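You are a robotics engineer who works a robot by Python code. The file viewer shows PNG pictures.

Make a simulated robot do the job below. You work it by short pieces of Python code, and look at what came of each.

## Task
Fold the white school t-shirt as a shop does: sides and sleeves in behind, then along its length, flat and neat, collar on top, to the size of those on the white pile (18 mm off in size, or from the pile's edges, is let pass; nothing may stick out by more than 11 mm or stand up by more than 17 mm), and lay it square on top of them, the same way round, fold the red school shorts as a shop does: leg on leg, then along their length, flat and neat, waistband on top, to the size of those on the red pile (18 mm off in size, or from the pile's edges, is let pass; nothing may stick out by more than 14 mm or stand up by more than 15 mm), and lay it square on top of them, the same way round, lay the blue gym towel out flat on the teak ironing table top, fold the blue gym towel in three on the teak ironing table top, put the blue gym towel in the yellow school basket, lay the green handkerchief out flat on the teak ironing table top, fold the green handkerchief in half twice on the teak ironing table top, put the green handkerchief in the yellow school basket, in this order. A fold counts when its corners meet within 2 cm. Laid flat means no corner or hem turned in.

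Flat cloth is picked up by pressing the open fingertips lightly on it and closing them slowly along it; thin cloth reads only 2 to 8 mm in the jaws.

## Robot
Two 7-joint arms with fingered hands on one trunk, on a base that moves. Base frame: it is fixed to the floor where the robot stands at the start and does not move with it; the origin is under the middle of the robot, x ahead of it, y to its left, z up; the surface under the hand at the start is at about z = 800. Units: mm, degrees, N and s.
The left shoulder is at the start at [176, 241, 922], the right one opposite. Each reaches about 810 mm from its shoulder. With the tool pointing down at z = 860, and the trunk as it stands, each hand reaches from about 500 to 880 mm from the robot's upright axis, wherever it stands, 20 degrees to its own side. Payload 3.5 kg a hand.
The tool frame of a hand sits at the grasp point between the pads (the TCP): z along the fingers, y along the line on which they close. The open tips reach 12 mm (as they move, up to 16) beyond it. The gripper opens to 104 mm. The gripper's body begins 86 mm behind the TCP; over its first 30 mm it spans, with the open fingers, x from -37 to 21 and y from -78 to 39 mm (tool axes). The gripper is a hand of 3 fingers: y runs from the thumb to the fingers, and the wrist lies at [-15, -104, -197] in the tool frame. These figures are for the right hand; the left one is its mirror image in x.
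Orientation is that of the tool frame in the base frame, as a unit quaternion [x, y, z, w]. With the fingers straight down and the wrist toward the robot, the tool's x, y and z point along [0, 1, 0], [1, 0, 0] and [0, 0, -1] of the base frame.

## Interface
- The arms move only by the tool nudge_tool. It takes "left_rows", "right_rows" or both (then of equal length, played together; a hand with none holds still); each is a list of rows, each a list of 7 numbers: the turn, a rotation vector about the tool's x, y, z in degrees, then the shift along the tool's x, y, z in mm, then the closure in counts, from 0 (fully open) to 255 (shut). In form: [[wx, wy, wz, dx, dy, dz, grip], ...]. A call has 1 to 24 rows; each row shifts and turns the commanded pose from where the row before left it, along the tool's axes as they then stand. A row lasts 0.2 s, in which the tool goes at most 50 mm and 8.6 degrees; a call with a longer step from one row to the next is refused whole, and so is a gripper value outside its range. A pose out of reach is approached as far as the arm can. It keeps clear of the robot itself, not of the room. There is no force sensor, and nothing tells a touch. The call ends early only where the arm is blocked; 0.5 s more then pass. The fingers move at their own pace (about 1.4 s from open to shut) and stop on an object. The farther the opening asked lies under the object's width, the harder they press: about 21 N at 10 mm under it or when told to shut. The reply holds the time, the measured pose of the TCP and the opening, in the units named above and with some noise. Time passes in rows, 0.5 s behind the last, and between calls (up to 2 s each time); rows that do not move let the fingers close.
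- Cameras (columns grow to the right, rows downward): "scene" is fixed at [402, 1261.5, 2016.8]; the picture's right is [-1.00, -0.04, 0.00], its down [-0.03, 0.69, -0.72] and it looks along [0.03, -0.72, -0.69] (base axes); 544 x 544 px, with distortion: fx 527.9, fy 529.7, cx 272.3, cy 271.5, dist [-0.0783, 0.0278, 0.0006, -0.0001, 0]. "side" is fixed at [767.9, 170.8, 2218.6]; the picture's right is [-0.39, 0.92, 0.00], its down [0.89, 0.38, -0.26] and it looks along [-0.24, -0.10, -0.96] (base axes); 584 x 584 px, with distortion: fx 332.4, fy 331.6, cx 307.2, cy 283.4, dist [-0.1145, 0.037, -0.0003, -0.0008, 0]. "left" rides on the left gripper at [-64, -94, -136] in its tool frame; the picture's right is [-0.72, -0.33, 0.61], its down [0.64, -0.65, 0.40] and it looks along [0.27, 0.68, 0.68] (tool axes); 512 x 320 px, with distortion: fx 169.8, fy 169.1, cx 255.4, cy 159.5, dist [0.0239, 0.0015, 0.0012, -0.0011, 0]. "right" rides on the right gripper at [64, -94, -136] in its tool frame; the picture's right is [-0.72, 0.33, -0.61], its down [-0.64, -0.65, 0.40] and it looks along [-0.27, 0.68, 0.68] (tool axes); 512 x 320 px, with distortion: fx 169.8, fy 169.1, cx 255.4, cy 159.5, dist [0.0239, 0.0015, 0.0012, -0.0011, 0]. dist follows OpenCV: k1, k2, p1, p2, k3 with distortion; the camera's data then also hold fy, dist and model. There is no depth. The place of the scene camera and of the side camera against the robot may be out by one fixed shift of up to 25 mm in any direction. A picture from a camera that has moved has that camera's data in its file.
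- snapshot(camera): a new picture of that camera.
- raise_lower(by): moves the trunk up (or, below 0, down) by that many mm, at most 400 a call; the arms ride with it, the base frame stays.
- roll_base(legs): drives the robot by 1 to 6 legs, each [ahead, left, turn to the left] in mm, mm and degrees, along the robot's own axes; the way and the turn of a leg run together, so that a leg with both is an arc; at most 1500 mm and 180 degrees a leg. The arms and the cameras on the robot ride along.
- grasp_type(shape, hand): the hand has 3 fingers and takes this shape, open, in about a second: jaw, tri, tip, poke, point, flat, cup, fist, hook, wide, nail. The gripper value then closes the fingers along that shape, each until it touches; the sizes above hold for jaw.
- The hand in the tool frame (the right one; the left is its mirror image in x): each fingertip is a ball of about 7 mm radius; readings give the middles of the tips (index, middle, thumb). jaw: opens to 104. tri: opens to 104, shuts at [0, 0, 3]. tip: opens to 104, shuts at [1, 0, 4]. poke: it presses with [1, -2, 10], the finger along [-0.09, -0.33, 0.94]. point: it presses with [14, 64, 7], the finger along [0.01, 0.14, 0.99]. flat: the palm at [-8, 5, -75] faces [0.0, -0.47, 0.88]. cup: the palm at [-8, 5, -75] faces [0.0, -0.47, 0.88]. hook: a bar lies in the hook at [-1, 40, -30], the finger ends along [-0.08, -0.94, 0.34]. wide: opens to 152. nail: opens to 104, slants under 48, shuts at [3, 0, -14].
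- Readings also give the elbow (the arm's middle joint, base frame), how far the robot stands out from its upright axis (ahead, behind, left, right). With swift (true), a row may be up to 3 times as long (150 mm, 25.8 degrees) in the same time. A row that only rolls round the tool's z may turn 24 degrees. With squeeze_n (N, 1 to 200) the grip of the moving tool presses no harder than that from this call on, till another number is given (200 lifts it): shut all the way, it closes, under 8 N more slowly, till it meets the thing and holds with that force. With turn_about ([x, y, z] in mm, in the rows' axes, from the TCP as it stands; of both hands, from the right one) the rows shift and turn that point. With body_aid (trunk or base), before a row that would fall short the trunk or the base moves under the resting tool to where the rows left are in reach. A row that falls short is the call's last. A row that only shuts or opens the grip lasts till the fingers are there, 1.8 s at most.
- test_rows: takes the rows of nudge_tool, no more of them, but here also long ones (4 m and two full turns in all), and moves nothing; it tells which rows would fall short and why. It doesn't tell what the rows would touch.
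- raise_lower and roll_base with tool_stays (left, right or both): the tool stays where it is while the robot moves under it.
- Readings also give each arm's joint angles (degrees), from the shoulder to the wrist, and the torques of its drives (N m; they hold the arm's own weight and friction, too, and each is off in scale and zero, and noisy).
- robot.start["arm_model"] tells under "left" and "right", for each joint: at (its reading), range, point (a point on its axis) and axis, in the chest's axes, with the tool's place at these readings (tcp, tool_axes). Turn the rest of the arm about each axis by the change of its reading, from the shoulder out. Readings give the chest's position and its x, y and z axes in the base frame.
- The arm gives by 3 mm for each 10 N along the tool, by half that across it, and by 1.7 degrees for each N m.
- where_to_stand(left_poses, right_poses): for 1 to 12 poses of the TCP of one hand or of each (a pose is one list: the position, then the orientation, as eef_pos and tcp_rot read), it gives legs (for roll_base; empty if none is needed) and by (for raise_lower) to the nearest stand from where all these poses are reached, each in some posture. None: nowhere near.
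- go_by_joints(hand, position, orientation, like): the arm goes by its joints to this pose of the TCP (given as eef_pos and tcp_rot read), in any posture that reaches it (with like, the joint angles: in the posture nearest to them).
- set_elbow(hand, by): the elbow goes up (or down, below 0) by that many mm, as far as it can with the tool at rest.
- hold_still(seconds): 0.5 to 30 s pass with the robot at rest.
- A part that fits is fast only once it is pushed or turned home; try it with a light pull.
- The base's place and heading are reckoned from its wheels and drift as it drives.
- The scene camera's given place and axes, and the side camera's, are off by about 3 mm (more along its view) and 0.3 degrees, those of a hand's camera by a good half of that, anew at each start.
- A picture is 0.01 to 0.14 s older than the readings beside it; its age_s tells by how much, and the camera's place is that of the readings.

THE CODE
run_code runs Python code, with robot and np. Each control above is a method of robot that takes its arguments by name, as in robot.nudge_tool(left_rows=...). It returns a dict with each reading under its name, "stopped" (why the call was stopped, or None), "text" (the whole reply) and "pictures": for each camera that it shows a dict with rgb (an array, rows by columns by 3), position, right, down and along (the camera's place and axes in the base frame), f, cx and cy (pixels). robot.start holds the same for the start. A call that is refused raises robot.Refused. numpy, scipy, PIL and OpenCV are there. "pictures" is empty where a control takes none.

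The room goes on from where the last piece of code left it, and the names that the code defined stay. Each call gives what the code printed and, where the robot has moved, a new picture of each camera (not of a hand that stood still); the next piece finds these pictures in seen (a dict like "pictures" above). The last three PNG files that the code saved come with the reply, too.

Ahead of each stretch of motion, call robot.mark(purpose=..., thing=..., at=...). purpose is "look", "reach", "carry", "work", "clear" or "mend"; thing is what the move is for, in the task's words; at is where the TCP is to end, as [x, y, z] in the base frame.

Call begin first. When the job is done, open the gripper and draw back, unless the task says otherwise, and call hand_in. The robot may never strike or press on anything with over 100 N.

Request:
begin()

```text
The code runs in /workdir/runs/start0.
time_s: 0.0
left_eef_pos: [523.8, 95.9, 1152.5]
left_tcp_rot: [0.707, 0.707, 0.0, 0.0]
left_width: 103.9
left_shape: jaw
left_fingertips: [[-6.6, 57.7, 3.3], [11.2, 59.1, 3.8], [-0.4, -58.9, 1.8]]
left_joint angles: [166.0, 17.0, -71.3, 69.5, 94.4, -115.2, 55.6]
left_joint torques: [7.71, 0.74, 3.44, -2.14, -0.52, 0.35, 0.06]
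left_elbow: [359.8, 301.0, 1153.1]
right_eef_pos: [499.0, -270.5, 1130.6]
right_tcp_rot: [0.707, 0.707, 0.0, 0.001]
right_width: 103.5
right_shape: jaw
right_fingertips: [[6.2, 58.1, 2.9], [-9.9, 58.7, 4.1], [-0.2, -58.4, 1.9]]
right_joint angles: [169.1, 45.9, -76.8, 86.1, 100.5, -115.2, 43.8]
right_joint torques: [10.4, -4.6, 1.7, -2.02, -0.32, 0.56, 0.14]
right_elbow: [309.1, -436.6, 1110.8]
trunk travel left (down, up): [-25.0, 729.0]
robot x, y, heading: [-0.2, 2.3, -0.1]
stands out: [600.0, 240.0, 377.0, 509.0]
chest position: [157.8, -1.2, 930.5]
chest axes: [[0.8984, 0.0, -0.4392], [0.0, 1.0, 0.0], [0.4392, 0.0, 0.8984]]
at 0 s; pictures: scene, right, left, side
```

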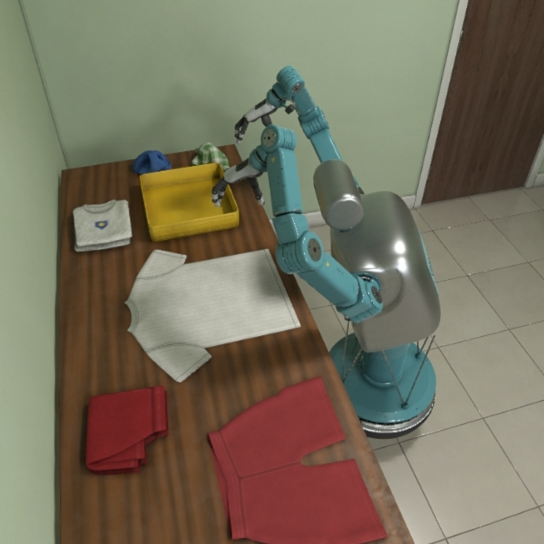

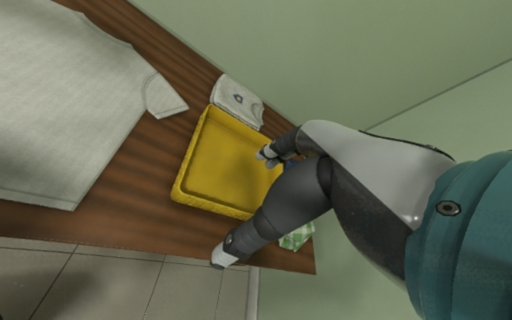

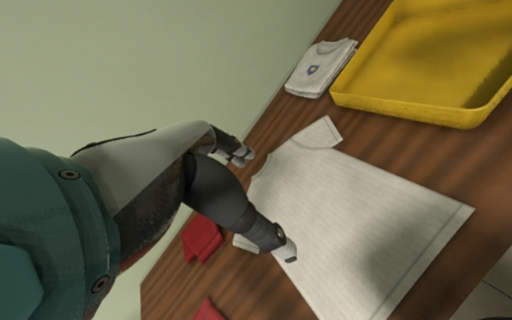

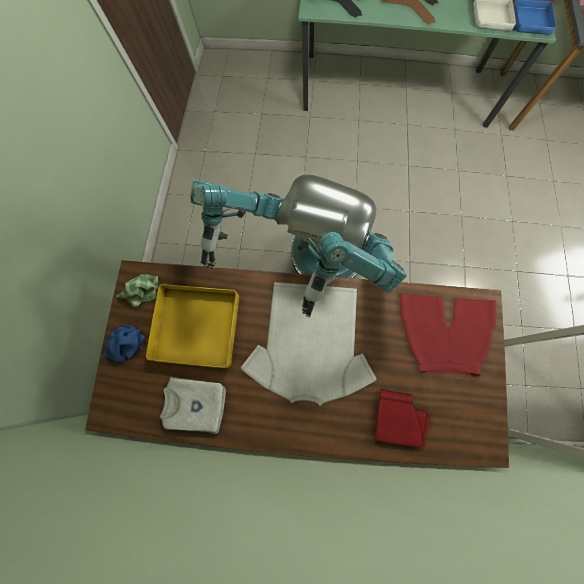

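```python
import numpy as np, cv2, json
from PIL import Image
s=robot.start
print(s.keys())
for k,v in s.items():
    if k not in('pictures',): print(k, v if k!='text' else '')
for c,p in s['pictures'].items():
    print(c,{k:(v if k!='rgb' else v.shape) for k,v in p.items()})
print([m for m in dir(robot) if not m.startswith('_')])
Image.fromarray(s['pictures']['side']['rgb'][230:490,60:540]).resize((1920,1040),Image.BICUBIC).save('a.png')
Image.fromarray(s['pictures']['scene']['rgb'][120:544,30:430]).resize((1200,1272),Image.BICUBIC).save('b.png')
```

```text
dict_keys(['stopped', 'text', 'time_s', 'left_eef_pos', 'left_tcp_rot', 'left_width', 'left_shape', 'left_fingertips', 'left_joint angles', 'left_joint torques', 'left_elbow', 'right_eef_pos', 'right_tcp_rot', 'right_width', 'right_shape', 'right_fingertips', 'right_joint angles', 'right_joint torques', 'right_elbow', 'trunk travel left (down, up)', 'robot x, y, heading', 'stands out', 'chest position', 'chest axes', 'pictures', 'arm_model'])
stopped None
text 
time_s 0.0
left_eef_pos [523.8, 95.9, 1152.5]
left_tcp_rot [0.707, 0.707, 0.0, 0.0]
left_width 103.9
left_shape jaw
left_fingertips [[-6.6, 57.7, 3.3], [11.2, 59.1, 3.8], [-0.4, -58.9, 1.8]]
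left_joint angles [166.0, 17.0, -71.3, 69.5, 94.4, -115.2, 55.6]
left_joint torques [7.71, 0.74, 3.44, -2.14, -0.52, 0.35, 0.06]
left_elbow [359.8, 301.0, 1153.1]
right_eef_pos [499.0, -270.5, 1130.6]
right_tcp_rot [0.707, 0.707, 0.0, 0.001]
right_width 103.5
right_shape jaw
right_fingertips [[6.2, 58.1, 2.9], [-9.9, 58.7, 4.1], [-0.2, -58.4, 1.9]]
right_joint angles [169.1, 45.9, -76.8, 86.1, 100.5, -115.2, 43.8]
right_joint torques [10.4, -4.6, 1.7, -2.02, -0.32, 0.56, 0.14]
right_elbow [309.1, -436.6, 1110.8]
trunk travel left (down, up) [-25.0, 729.0]
robot x, y, heading [-0.2, 2.3, -0.1]
stands out [600.0, 240.0, 377.0, 509.0]
chest position [157.8, -1.2, 930.5]
chest axes [[0.8984, 0.0, -0.4392], [0.0, 1.0, 0.0], [0.4392, 0.0, 0.8984]]
arm_model {'left': {'at': [166.0, 16.97, -71.34, 69.54, 94.44, -115.17, 55.61], 'range': [[-66.0, 170.0], [-23.0, 147.0], [-147.0, 147.0], [2.0, 144.0], [-164.0, 164.0], [-115.0, 115.0], [-172.0, 172.0]], 'point': [[20.0, 173.5, 0.0], [20.0, 240.5, 0.0], [40.9, 266.9, 84.0], [82.8, 302.5, 289.8], [78.4, 252.9, 369.1], [50.5, 111.5, 491.8], [99.5, 111.5, 466.9]], 'axis': [[0.0, -1.0, 0.0], [-0.9703, 0.0, 0.242], [-0.2314, -0.2919, -0.928], [0.9419, -0.3059, -0.1387], [0.1472, 0.7469, -0.6484], [-0.3739, -0.5649, -0.7356], [-0.8914, -0.0002, 0.4533]], 'slides': [False, False, False, False, False, False, False], 'tcp': [231.0, 96.5, 360.5], 'tool_axes': [[-0.0002, 1.0, 0.0001], [0.8985, 0.0001, 0.4391], [0.4391, 0.0002, -0.8985]]}, 'right': {'at': [169.15, 45.94, -76.81, 86.14, 100.47, -115.17, 43.82], 'range': [[-66.0, 170.0], [-23.0, 147.0], [-147.0, 147.0], [2.0, 144.0], [-164.0, 164.0], [-115.0, 115.0], [-172.0, 172.0]], 'point': [[20.0, -173.5, 0.0], [20.0, -240.5, 0.0], [31.9, -305.5, 61.8], [56.8, -437.8, 227.0], [53.4, -403.8, 314.1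], [37.6, -285.1, 460.7], [86.6, -285.1, 435.8]], 'axis': [[0.0, -1.0, 0.0], [0.9821, 0.0, -0.1883], [0.1309, -0.7186, 0.6829], [-0.9871, -0.1587, 0.0223], [-0.0833, 0.6272, 0.7744], [0.3139, -0.721, 0.6177], [0.8915, -0.0001, -0.4531]], 'slides': [False, False, False, False, False, False, False], 'tcp': [218.0, -270.1, 329.4], 'tool_axes': [[-0.0002, 1.0, -0.0007], [0.8984, 0.0005, 0.4392], [0.4393, -0.0005, -0.8984]]}}
scene {'position': array([ 402. , 1261.5, 2016.8]), 'right': array([-0.9993, -0.0382,  0.    ]), 'down': array([-0.0265,  0.6922, -0.7212]), 'along': array([ 0.0275, -0.7207, -0.6927]), 'f': 527.9, 'cx': 272.3, 'cy': 271.5, 'fy': 529.7, 'dist': array([-0.0783,  0.0278,  0.0006, -0.0001,  0.    ]), 'model': 'radial', 'age_s': 0.048, 'rgb': (544, 544, 3)}
right {'position': array([ 403.2, -207.4, 1266.4]), 'right': array([ 0.3258, -0.7197,  0.6131]), 'down': array([-0.6517, -0.6408, -0.4058]), 'along': array([ 0.6849, -0.2674, -0.6778]), 'f': 169.8, 'cx': 255.4, 'cy': 159.5, 'fy': 169.1, 'dist': array([ 0.0239,  0.0015,  0.0012, -0.0011,  0.    ]), 'model': 'radial', 'age_s': 0.047, 'rgb': (320, 512, 3)}
left {'position': array([ 429.4,   32.5, 1289.4]), 'right': array([-0.326 , -0.7191, -0.6138]), 'down': array([-0.6526,  0.6409, -0.4042]), 'along': array([ 0.684 ,  0.2688, -0.6781]), 'f': 169.8, 'cx': 255.4, 'cy': 159.5, 'fy': 169.1, 'dist': array([ 0.0239,  0.0015,  0.0012, -0.0011,  0.    ]), 'model': 'radial', 'age_s': 0.035, 'rgb': (320, 512, 3)}
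side {'position': array([ 767.9,  170.8, 2218.6]), 'right': array([-0.3887,  0.9214,  0.    ]), 'down': array([ 0.8891,  0.3751, -0.2623]), 'along': array([-0.2417, -0.102 , -0.965 ]), 'f': 332.4, 'cx': 307.2, 'cy': 283.4, 'fy': 331.6, 'dist': array([-0.1145,  0.037 , -0.0003, -0.0008,  0.    ]), 'model': 'radial', 'age_s': 0.044, 'rgb': (584, 584, 3)}
['Refused', 'start']
at 0 s; pictures: a.png, b.png
```

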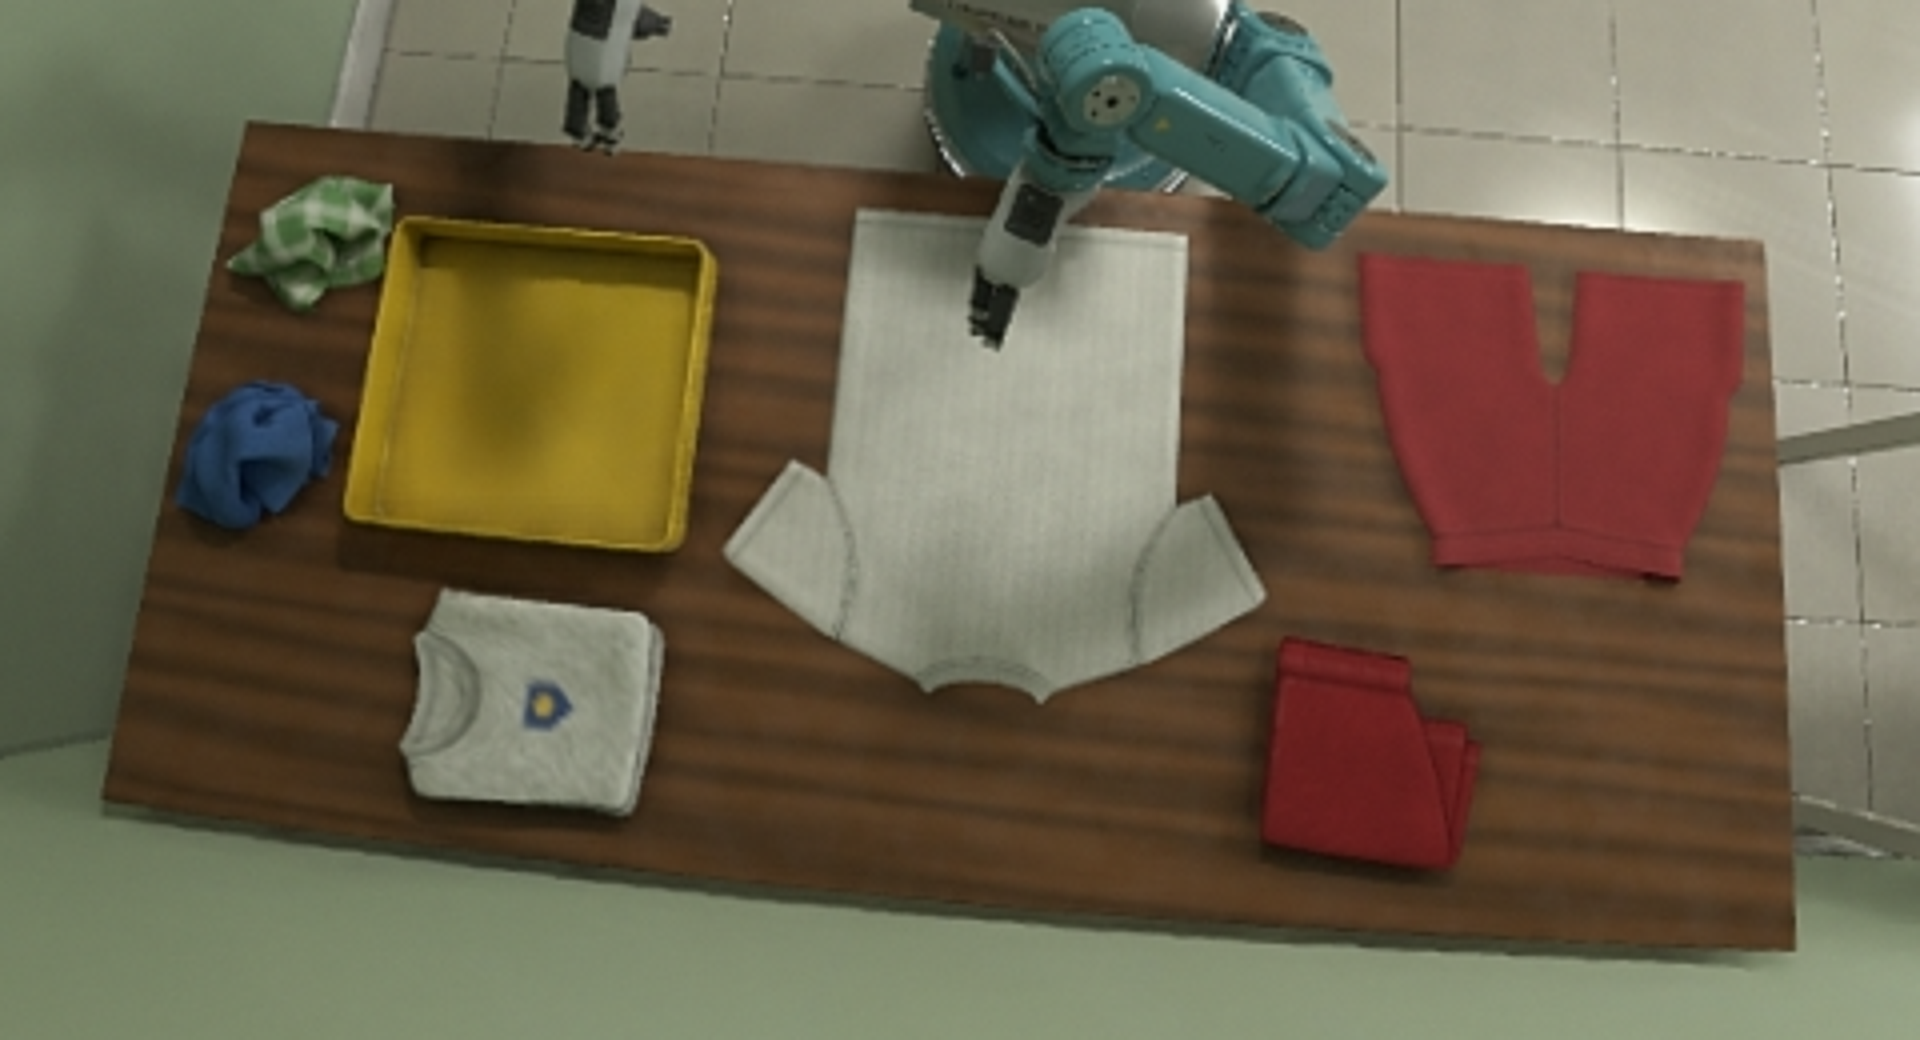

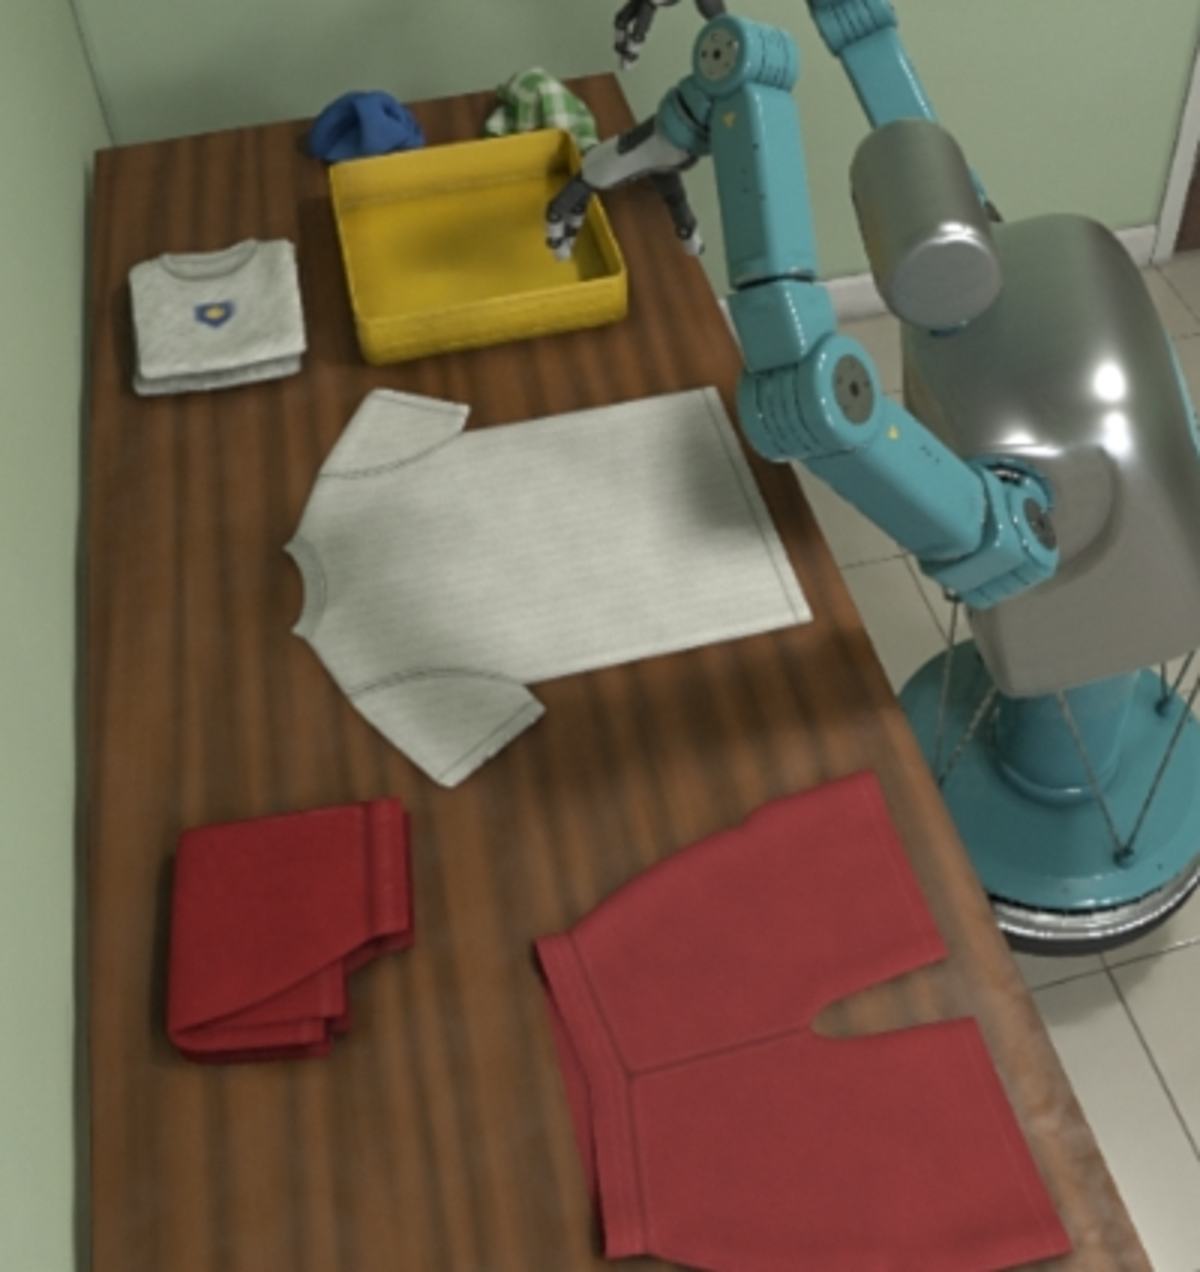

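```python
import numpy as np, cv2
from PIL import Image, ImageDraw
from scipy.spatial.transform import Rotation as Rot
from scipy.optimize import least_squares
OFF={'scene':np.zeros(3),'side':np.zeros(3),'left':np.zeros(3),'right':np.zeros(3)}
def Kof(p): return np.array([[p['f'],0,p['cx']],[0,p.get('fy',p['f']),p['cy']],[0,0,1.]])
def Rof(p):
    R=np.array([p['right'],p['down'],p['along']],float)
    u,_,vt=np.linalg.svd(R); return u@vt
def proj(p,X):
    X=np.atleast_2d(np.asarray(X,float))
    c=(X-p['position'])@Rof(p).T
    x=c[:,0]/c[:,2]; y=c[:,1]/c[:,2]
    k1,k2,p1,p2,k3=p['dist']; r2=x*x+y*y
    d=1+k1*r2+k2*r2**2+k3*r2**3
    xd=x*d+2*p1*x*y+p2*(r2+2*x*x); yd=y*d+p1*(r2+2*y*y)+2*p2*x*y
    uv=np.stack([p['f']*xd+p['cx'],p['fy']*yd+p['cy']],1)
    uv[c[:,2]<=1]=-1e4
    return uv
def ray(p,uv):
    uv=np.asarray(uv,float).reshape(-1,1,2)
    n=cv2.undistortPointsIter(uv,Kof(p),np.array(p['dist'],float),None,None,(cv2.TERM_CRITERIA_COUNT|cv2.TERM_CRITERIA_EPS,100,1e-9)).reshape(-1,2)
    d=np.c_[n,np.ones(len(n))]@Rof(p)
    return d/np.linalg.norm(d,axis=1,keepdims=True)
def unproj(p,uv,z):
    d=ray(p,uv); t=(z-p['position'][2])/d[:,2]
    return p['position']+d*t[:,None]
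def tri(obs):
    A=np.zeros((3,3));b=np.zeros(3)
    for p,uv in obs:
        d=ray(p,uv)[0]; M=np.eye(3)-np.outer(d,d); A+=M; b+=M@p['position']
    X=np.linalg.solve(A,b)
    return X,[np.linalg.norm(np.cross(X-p['position'],ray(p,uv)[0])).round(1) for p,uv in obs]
P0=robot.start['pictures']
sd=lambda x,y:(60+(x+.5)/4-.5,230+(y+.5)/4-.5)
sc=lambda x,y:(30+(x+.5)/3-.5,120+(y+.5)/3-.5)
pairs={'hemR':(sd(857,209),sc(714,387)),'hemL':(sd(1188,236),sc(812,621)),'slR1':(sd(793,460),sc(470,407)),'slR2':(sd(723,551),sc(377,389)),
'slL1':(sd(1212,494),sc(546,710)),'slL2':(sd(1267,599),sc(449,787)),'nkR':(sd(926,693),sc(284,548)),'nkL':(sd(1041,704),sc(291,630)),
'shR':(sd(1360,254),sc(874,771)),'shR2':(sd(1528,266),sc(948,958)),'shL2':(sd(1577,272),sc(975,1017)),'shL':(sd(1744,282),sc(1072,1251)),
'tab1':(sd(247,121),sc(615,73)),'tab2':(sd(103,800),sc(95,151))}
for k,(a,b) in pairs.items():
    X,e=tri([(P0['side'],a),(P0['scene'],b)]); print(k,X.round(1),e)
print(unproj(P0['side'],[sd(247,121),sd(103,800),sd(1795,950),sd(1763,241)],800))
r=robot.snapshot(camera='side'); print(r.keys(), r['text'])
```

```text
hemR [ 467.6 -116.1  803.5] [np.float64(3.4), np.float64(3.4)]
hemL [354.2 232.  803.6] [np.float64(3.3), np.float64(3.3)]
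slR1 [744.5 -64.6 808.7] [np.float64(2.4), np.float64(2.4)]
slR2 [858.6 -92.8 807.1] [np.float64(1.7), np.float64(1.7)]
slL1 [606.6 355.  806.9] [np.float64(2.7), np.float64(2.7)]
slL2 [685.  446.2 808. ] [np.float64(2.0), np.float64(2.0)]
nkR [906.7 158.4 806.4] [np.float64(2.3), np.float64(2.3)]
nkL [871.5 270.3 809.3] [np.float64(2.8), np.float64(2.8)]
shR [299.2 414.2 809.1] [np.float64(1.4), np.float64(1.4)]
shR2 [239.3 596.  804.4] [np.float64(3.8), np.float64(3.8)]
shL2 [222.4 649.6 805.6] [np.float64(1.7), np.float64(1.7)]
shL [161.9 833.4 810. ] [np.float64(3.8), np.float64(3.8)]
tab1 [ 647.5 -822.1  798.7] [np.float64(3.0), np.float64(3.0)]
tab2 [1360.7 -583.7  803.5] [np.float64(3.3), np.float64(3.3)]
[[ 644.74444528 -822.53990652  800.        ]
 [1358.89196762 -586.33858247  800.        ]
 [ 811.44740578 1081.96104935  800.        ]
 [  97.66567951  846.96337845  800.        ]]
dict_keys(['stopped', 'text', 'taken', 'pictures']) taken
at 0 s; pictures: none, as the robot has not moved
```

```python
def snap(cam,n=6):
    ps=[robot.snapshot(camera=cam)['pictures'][cam] for _ in range(n)]
    p=dict(ps[-1]); p['rgb']=np.mean([q['rgb'].astype(np.float32) for q in ps],0)
    p['position']=np.mean([q['position'] for q in ps],0)+OFF[cam]
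    for k in('right','down','along'): p[k]=np.mean([q[k] for q in ps],0)
    p['name']=cam
    return p
def save(img,name,scale=1):
    im=Image.fromarray(np.clip(img,0,255).astype(np.uint8))
    if scale!=1: im=im.resize((int(im.width*scale),int(im.height*scale)),Image.BICUBIC)
    im.save(name)
a=robot.snapshot(camera='side')['pictures']['side']['rgb'].astype(float);b=robot.snapshot(camera='side')['pictures']['side']['rgb'].astype(float)
print(np.abs(a-b).mean())
Q0={c:snap(c,8) for c in OFF}
save(Q0['left']['rgb'],'l.png',3.5); save(Q0['right']['rgb'],'r.png',3.5)
for c in Q0: print(c,Q0[c]['position'])
```

```text
0.8009828297992119
scene [ 402.  1261.5 2016.8]
side [ 767.9  170.8 2218.6]
left [ 429.4   32.5 1289.4]
right [ 403.2 -207.4 1266.4]
at 0 s; pictures: l.png, r.png
```

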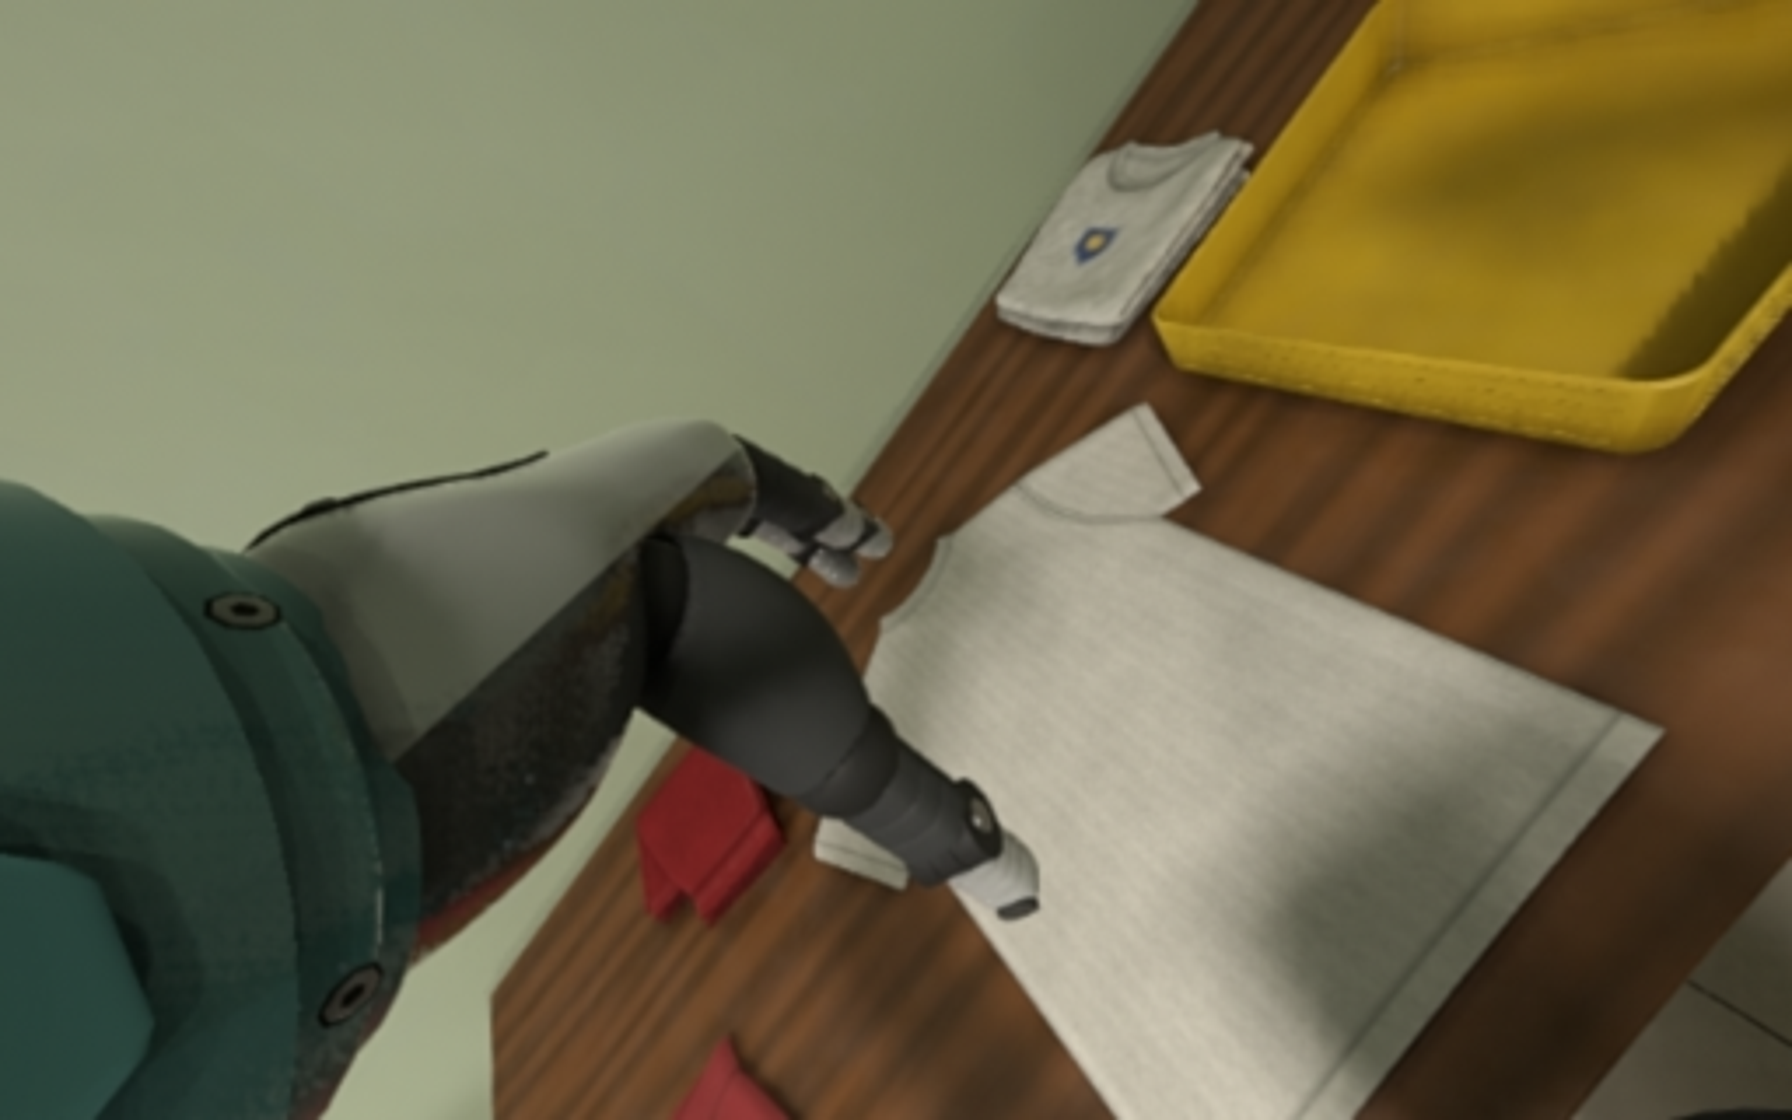

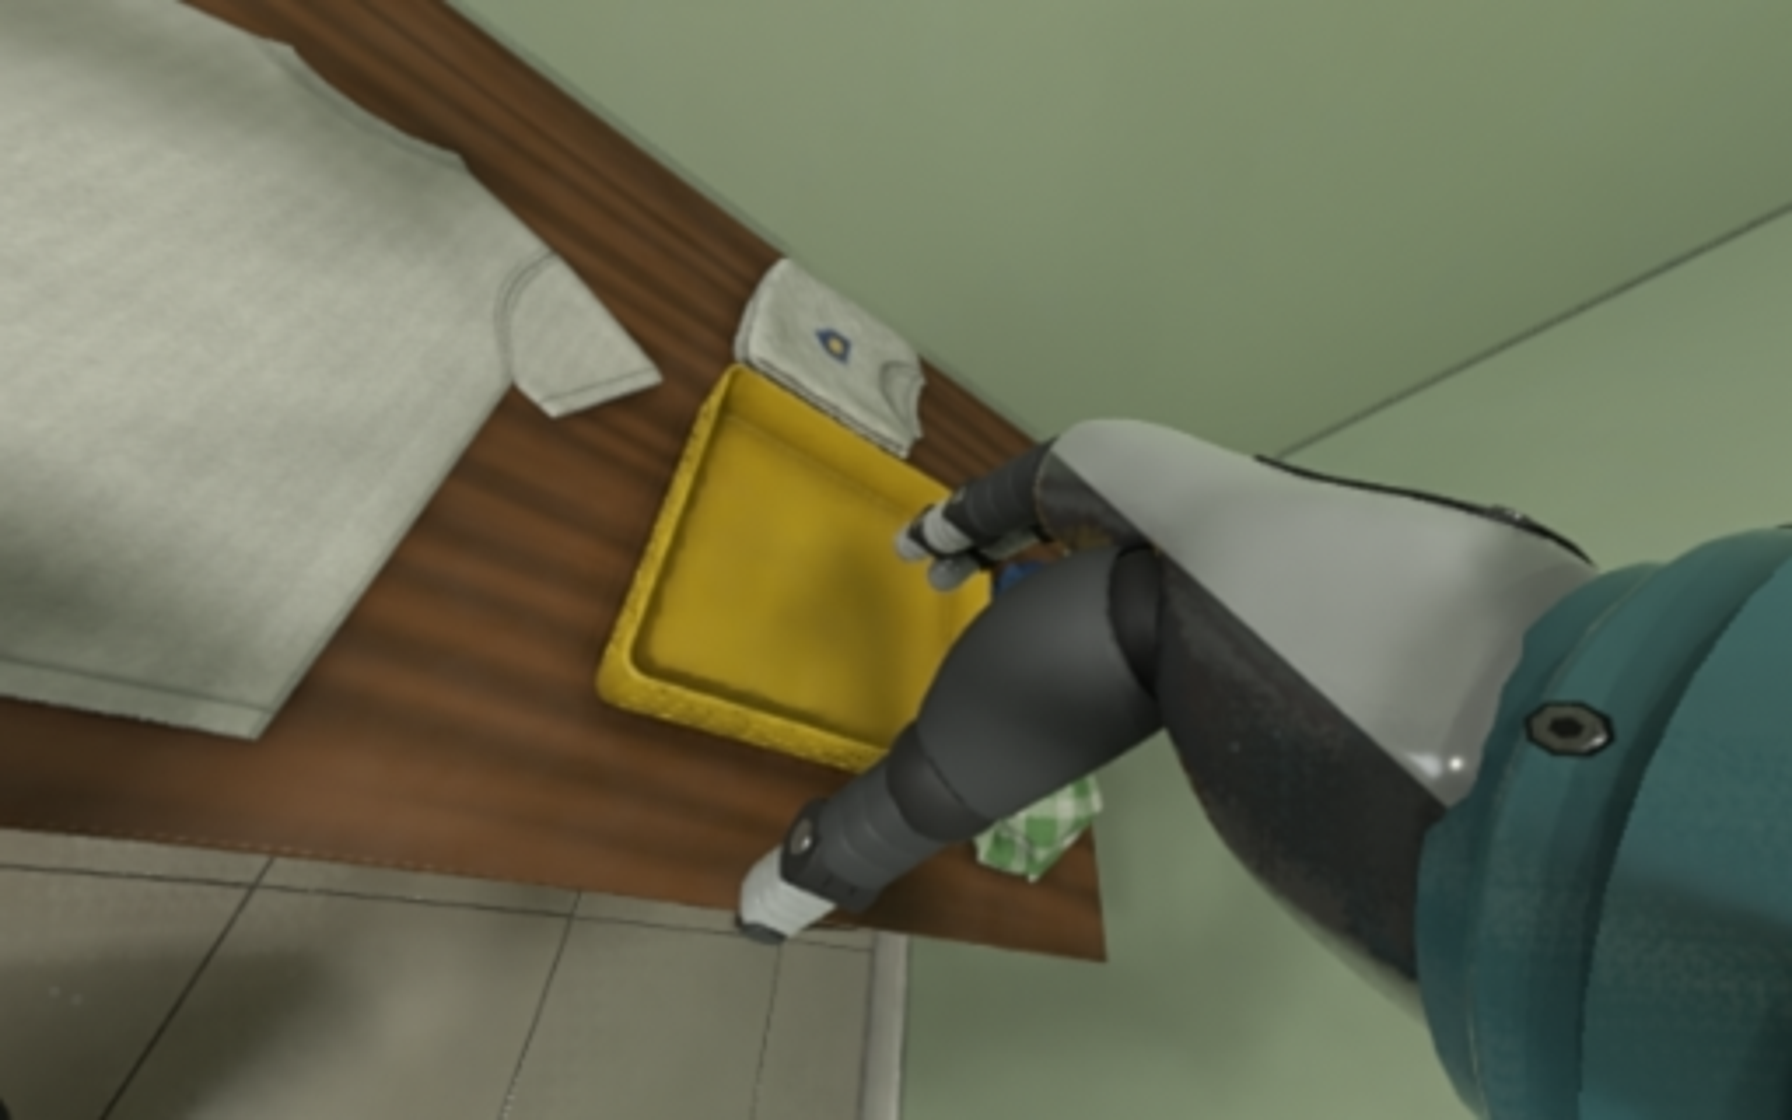

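```python
h=lambda x,y:((x+.5)/3.5-.5,(y+.5)/3.5-.5)
OBS={
'hemR':dict(side=sd(857,209),scene=sc(714,387),left=h(1667,733),right=h(259,740)),
'slR1':dict(side=sd(793,460),scene=sc(470,407),left=h(1202,489),right=h(552,419)),
'slR2':dict(side=sd(723,551),scene=sc(377,389),left=h(1146,402),right=h(664,380)),
'nkR':dict(side=sd(926,693),scene=sc(284,548),left=h(940,537),right=h(461,153)),
'nkL':dict(side=sd(1041,704),scene=sc(291,630),left=h(882,618),right=h(293,45)),
'badge':dict(side=sd(544,705),scene=sc(214,313),left=h(1096,242),right=h(835,345)),
'tab1':dict(side=sd(247,121),scene=sc(615,73),right=h(1107,962)),
'tab3':dict(side=sd(1795,950),left=h(491,993)),
'slL2':dict(side=sd(1267,599),scene=sc(449,787),left=h(813,856)),
'hemL':dict(side=sd(1188,236),scene=sc(812,621)),
'shR':dict(side=sd(1360,254),scene=sc(874,771)),'shR2':dict(side=sd(1528,266),scene=sc(948,958)),'shL2':dict(side=sd(1577,272),scene=sc(975,1017)),'shL':dict(side=sd(1744,282),scene=sc(1072,1251)),
'tab2':dict(side=sd(103,800),scene=sc(95,151)),'slL1':dict(side=sd(1212,494),scene=sc(546,710))}
for k,o in OBS.items():
    if 'left' in o and 'right' in o:
        X,e=tri([(Q0['left'],o['left']),(Q0['right'],o['right'])]); X2,_=tri([(Q0['side'],o['side']),(Q0['scene'],o['scene'])])
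        print(k,X.round(1),e,(X-X2).round(1))
def adj(p,dp,dr):
    q=dict(p); q['position']=p['position']+dp; R=Rot.from_rotvec(np.radians(dr)).as_matrix()
    for k in('right','down','along'): q[k]=R@p[k]
    return q
names=list(OBS); cams=['side','scene','left','right']
def unpack(x):
    sh=x[:3]; C={}
    for i,c in enumerate(cams):
        C[c]=(x[3+6*i:6+6*i]+(sh if i<2 else 0),x[6+6*i:9+6*i])
    return sh,C,x[27],x[28:].reshape(-1,3)
def res(x):
    sh,C,zt,X=unpack(x); r=list(sh/15)
    for i,c in enumerate(cams):
        r+=list(x[3+6*i:6+6*i]/(3 if i<2 else 1.7))+list(x[6+6*i:9+6*i]/(.3 if i<2 else .2))
    A={c:adj(Q0[c],*C[c]) for c in cams}
    for n,Xi in zip(names,X):
        for c,uv in OBS[n].items(): r+=list((proj(A[c],Xi)[0]-uv)/.5)
        if n.startswith('tab'): r.append((Xi[2]-zt)/.5)
        elif n!='badge': r.append((Xi[2]-zt-3)/1.5)
    r.append((zt-800)/5)
    return np.array(r)
x0=np.r_[np.zeros(27),800,np.concatenate([tri([(Q0[c],uv) for c,uv in OBS[n].items()])[0] for n in names])]
so=least_squares(res,x0); sh,CAL,zt,X=unpack(so.x)
print(sh,zt,so.cost); 
for c in CAL: print(c,CAL[c][0].round(1),CAL[c][1].round(2))
for n,Xi in zip(names,X): print(n,Xi.round(1))
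```

```text
hemR [ 457.3 -111.4  790.4] [np.float64(2.3), np.float64(2.3)] [-10.3   4.7 -13.1]
slR1 [735.2 -58.9 797. ] [np.float64(3.0), np.float64(3.0)] [ -9.4   5.7 -11.7]
slR2 [851.7 -87.1 799.7] [np.float64(2.4), np.float64(2.4)] [-7.   5.8 -7.5]
nkR [891.5 161.6 807.6] [np.float64(2.0), np.float64(2.0)] [-15.2   3.2   1.2]
nkL [858.4 271.8 804.2] [np.float64(2.0), np.float64(2.0)] [-13.2   1.6  -5.1]
badge [1054.7 -180.6  833.6] [np.float64(1.9), np.float64(1.9)] [-14.8   7.1  -4.2]
[-6.57475282  8.87667781 -5.62637722] 797.1514283890731 12.460205273110224
side [-6.7  8.7 -6. ] [-0.11  0.03 -0.05]
scene [-6.7  9.4 -5.5] [-0.12  0.25 -0.06]
left [-1.5 -1.1  0.5] [-0.05  0.14  0.12]
right [ 1.5  1.  -0.1] [-0.02 -0.05 -0.16]
hemR [ 456.8 -111.4  798.6]
slR1 [733.6 -60.  800.3]
slR2 [849.1 -87.9 800.9]
nkR [896.8 164.3 800.9]
nkL [862.3 274.4 800.1]
badge [1059.2 -182.5  830.9]
tab1 [ 636.1 -814.9  797.1]
tab3 [ 805.1 1084.5  797.1]
slL2 [674.7 452.  800.5]
hemL [344.1 238.8 799.7]
shR [287.9 419.1 800.7]
shR2 [229.8 603.  799.6]
shL2 [211.7 656.1 799.9]
shL [151.8 839.8 800.6]
tab2 [1350.3 -579.3  797.1]
slL1 [596.5 360.6 800.1]
at 0 s; pictures: none, as the robot has not moved
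```

```python
ANG=18.2; ZT=797.0
RT=Rot.from_euler('z',ANG,degrees=True).as_matrix()
T2B=lambda P:np.asarray(P,float)@RT.T
B2T=lambda P:np.asarray(P,float)@RT
def cal(p):
    c=p['name']
    if c in('side','scene'): return adj(p,*CAL[c])
    return p
def csnap(c,n=4): return cal(snap(c,n))
def ortho(p,u0,u1,v0,v1,z=ZT+3,s=2.0):
    H=int((u1-u0)*s);W=int((v1-v0)*s)
    uu=u1-(np.arange(H)+.5)/s; vv=v1-(np.arange(W)+.5)/s
    V,U=np.meshgrid(vv,uu)
    uv=proj(p,T2B(np.c_[U.ravel(),V.ravel(),np.full(U.size,z)])).astype(np.float32)
    return cv2.remap(np.asarray(p['rgb'],np.float32),uv[:,0].reshape(H,W),uv[:,1].reshape(H,W),cv2.INTER_CUBIC)
def grid(img,u0,u1,v0,v1,s,step=50,pts=(),polys=(),gain=1.0):
    im=Image.fromarray(np.clip(img*gain,0,255).astype(np.uint8)); d=ImageDraw.Draw(im,'RGBA')
    for u in range(int(np.ceil(u0/step))*step,int(u1)+1,step):
        y=(u1-u)*s; d.line([(0,y),(im.width,y)],fill=(0,255,255,55)); d.text((2,y+1),str(u),fill=(255,255,0,255))
    for v in range(int(np.ceil(v0/step))*step,int(v1)+1,step):
        x=(v1-v)*s; d.line([(x,0),(x,im.height)],fill=(0,255,255,55)); d.text((x+2,2),str(v),fill=(255,255,0,255))
    for (u,v) in pts:
        x,y=(v1-v)*s,(u1-u)*s; d.ellipse([x-3,y-3,x+3,y+3],outline=(255,0,255,255))
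    for pl in polys:
        d.line([((v1-v)*s,(u1-u)*s) for u,v in list(pl)+[pl[0]]],fill=(255,0,255,200))
    return im
def top(p,box,name=None,z=ZT+3,s=2.0,step=50,**k):
    im=grid(ortho(p,*box,z=z,s=s),*box,s,step,**k)
    if name: im.save(name)
    return im
def hcat(ims,name):
    W=sum(i.width for i in ims)+6*(len(ims)-1);H=max(i.height for i in ims); o=Image.new('RGB',(W,H)); x=0
    for i in ims: o.paste(i,(x,0)); x+=i.width+6
    o.save(name)
C0={c:adj(Q0[c],*CAL[c]) for c in Q0}
top(C0['side'],(300,1150,-1020,830),'a.png',s=1.05,step=100)
top(C0['scene'],(350,950,-400,300),'b.png',s=2)
for n,Xi in zip(names,X): print(n,B2T(Xi).round(1))
```

```text
hemR [ 399.2 -248.5  798.6]
slR1 [ 678.2 -286.1  800.3]
slR2 [ 779.2 -348.7  800.9]
nkR [ 903.3 -124.   800.9]
nkL [904.9  -8.7 800.1]
badge [ 949.2 -504.2  830.9]
tab1 [ 349.7 -972.8  797.1]
tab3 [1103.6  778.8  797.1]
slL2 [782.1 218.7 800.5]
hemL [401.4 119.4 799.7]
shR [404.4 308.2 800.7]
shR2 [406.6 501.1 799.6]
shL2 [406.  557.1 799.9]
shL [406.5 750.3 800.6]
tab2 [1101.8 -972.1  797.1]
slL1 [679.3 156.3 800.1]
at 0 s; pictures: a.png, b.png
```

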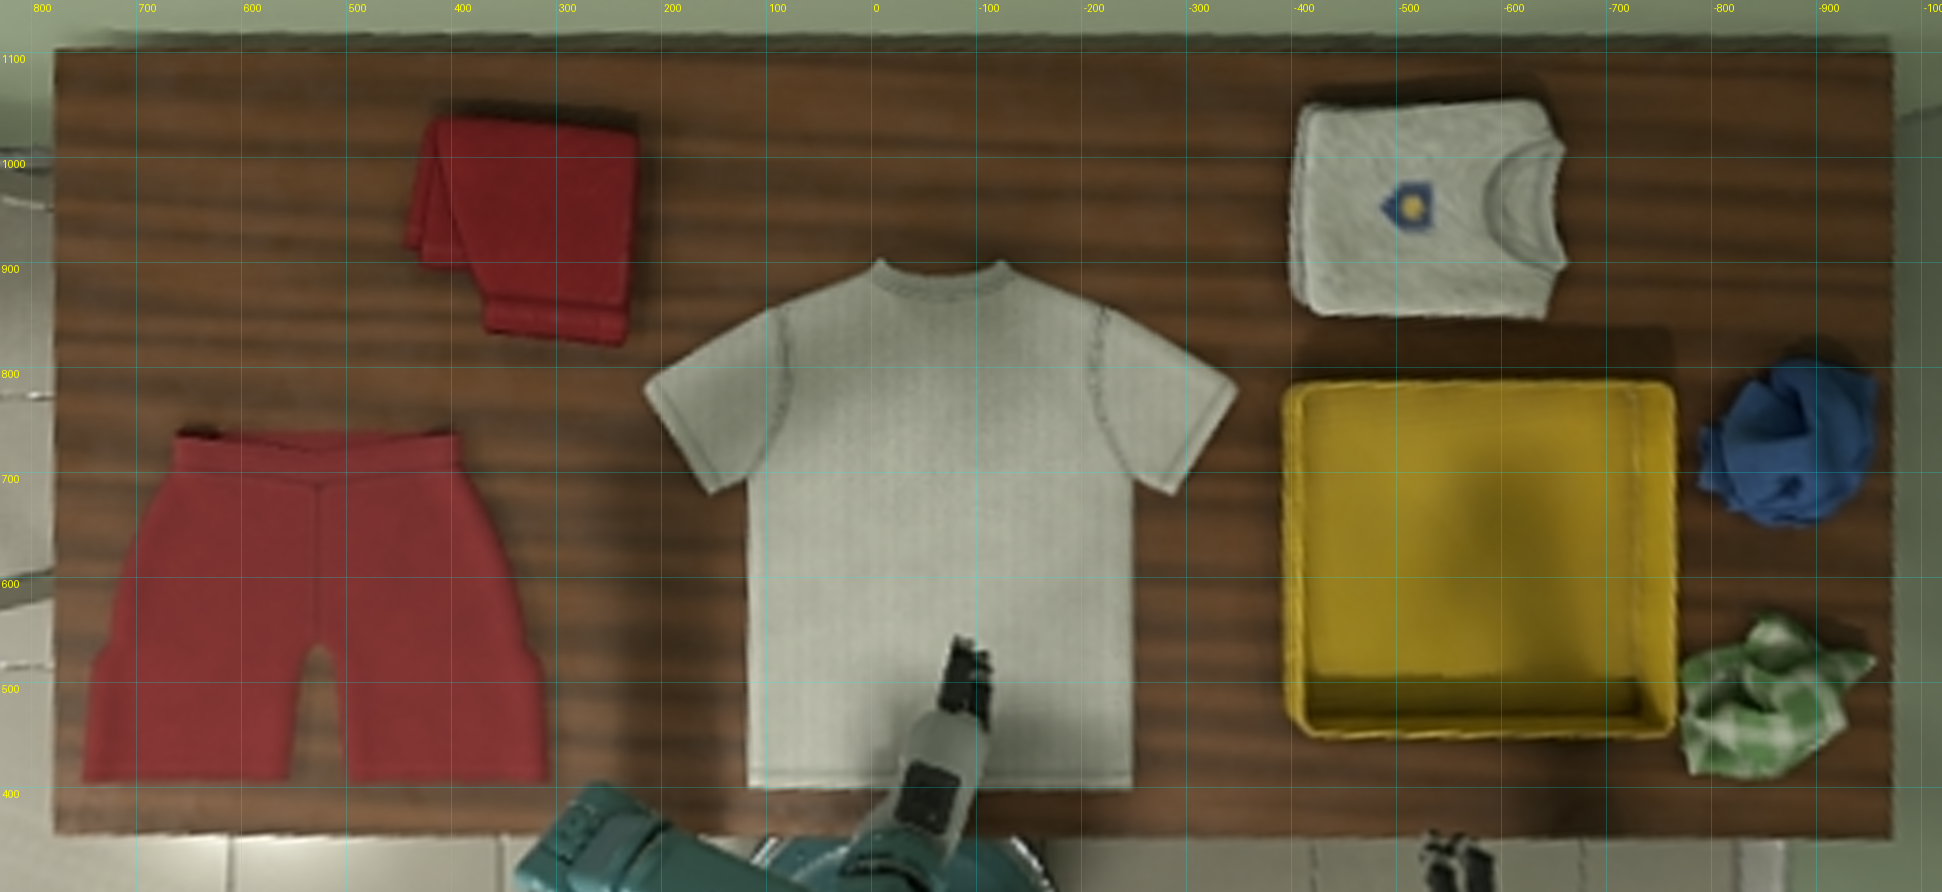

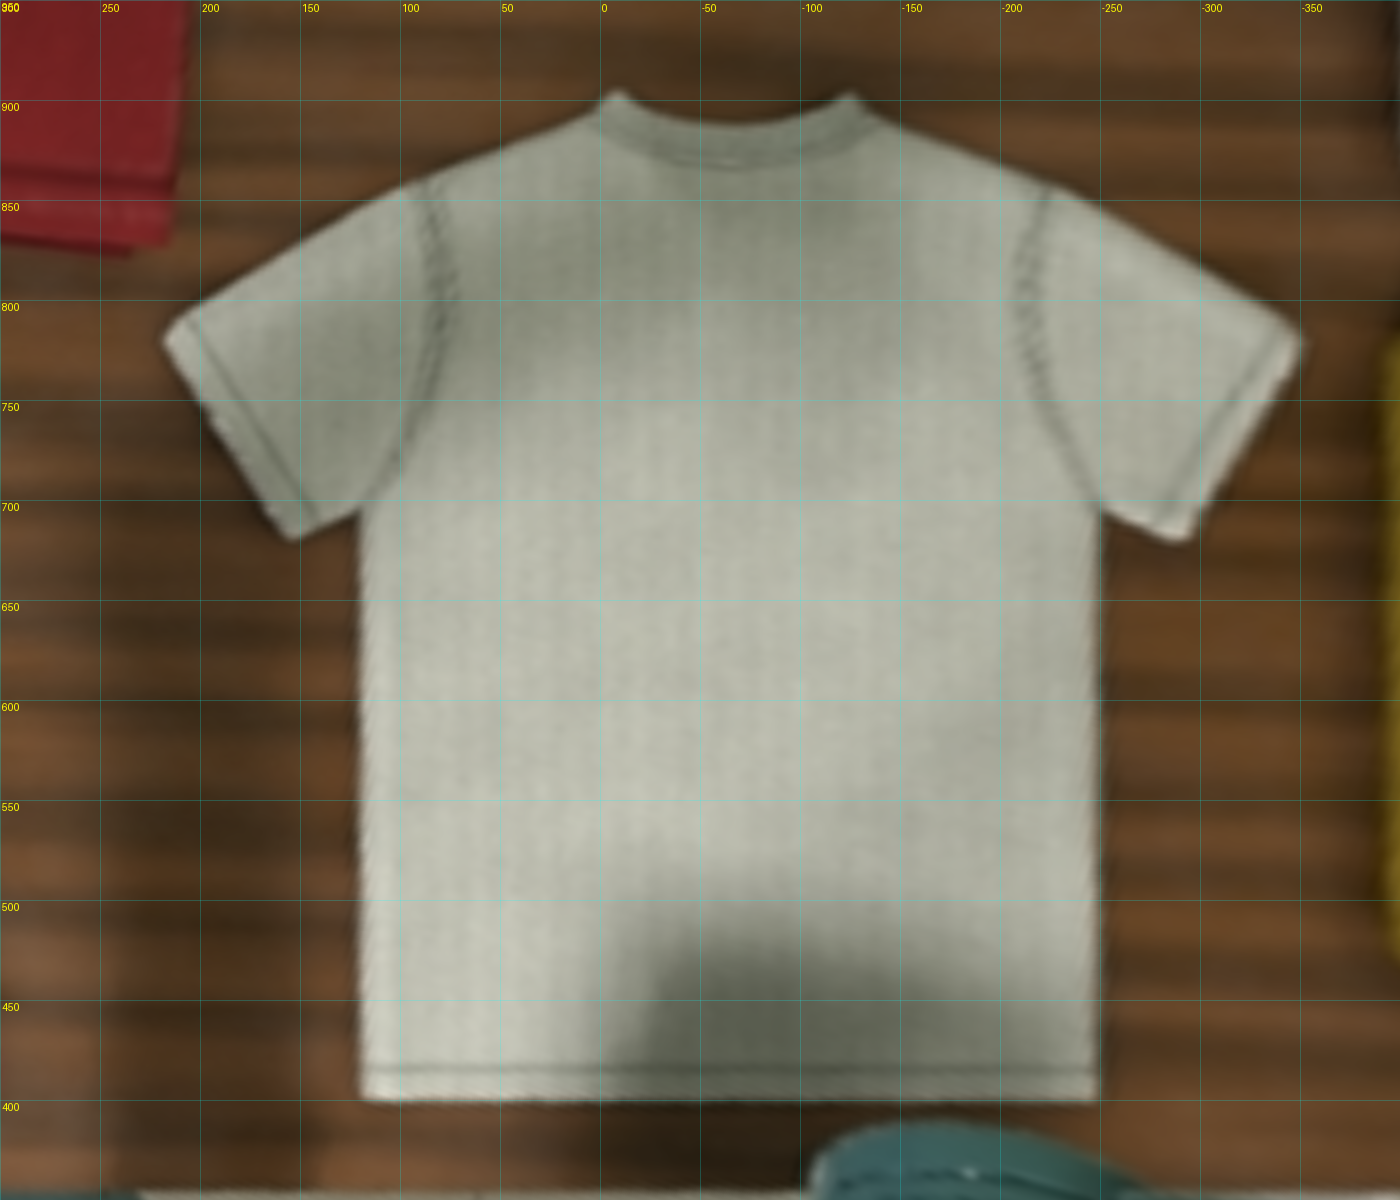

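```python
bx=(810,1100,-690,-360)
hcat([top(C0[c],bx,z=830,s=2.0,gain=1.2) for c in('side','scene','left')],'a.png')
bx=(790,1080,190,480)
hcat([top(C0[c],bx,z=822,s=2.8,gain=1.7) for c in('side','scene')],'b.png')
bx=(380,780,280,790)
hcat([top(C0[c],bx,z=800,s=1.9,gain=1.5) for c in('side','scene')],'c.png')
```

```text
at 0 s; pictures: a.png, b.png, c.png
```

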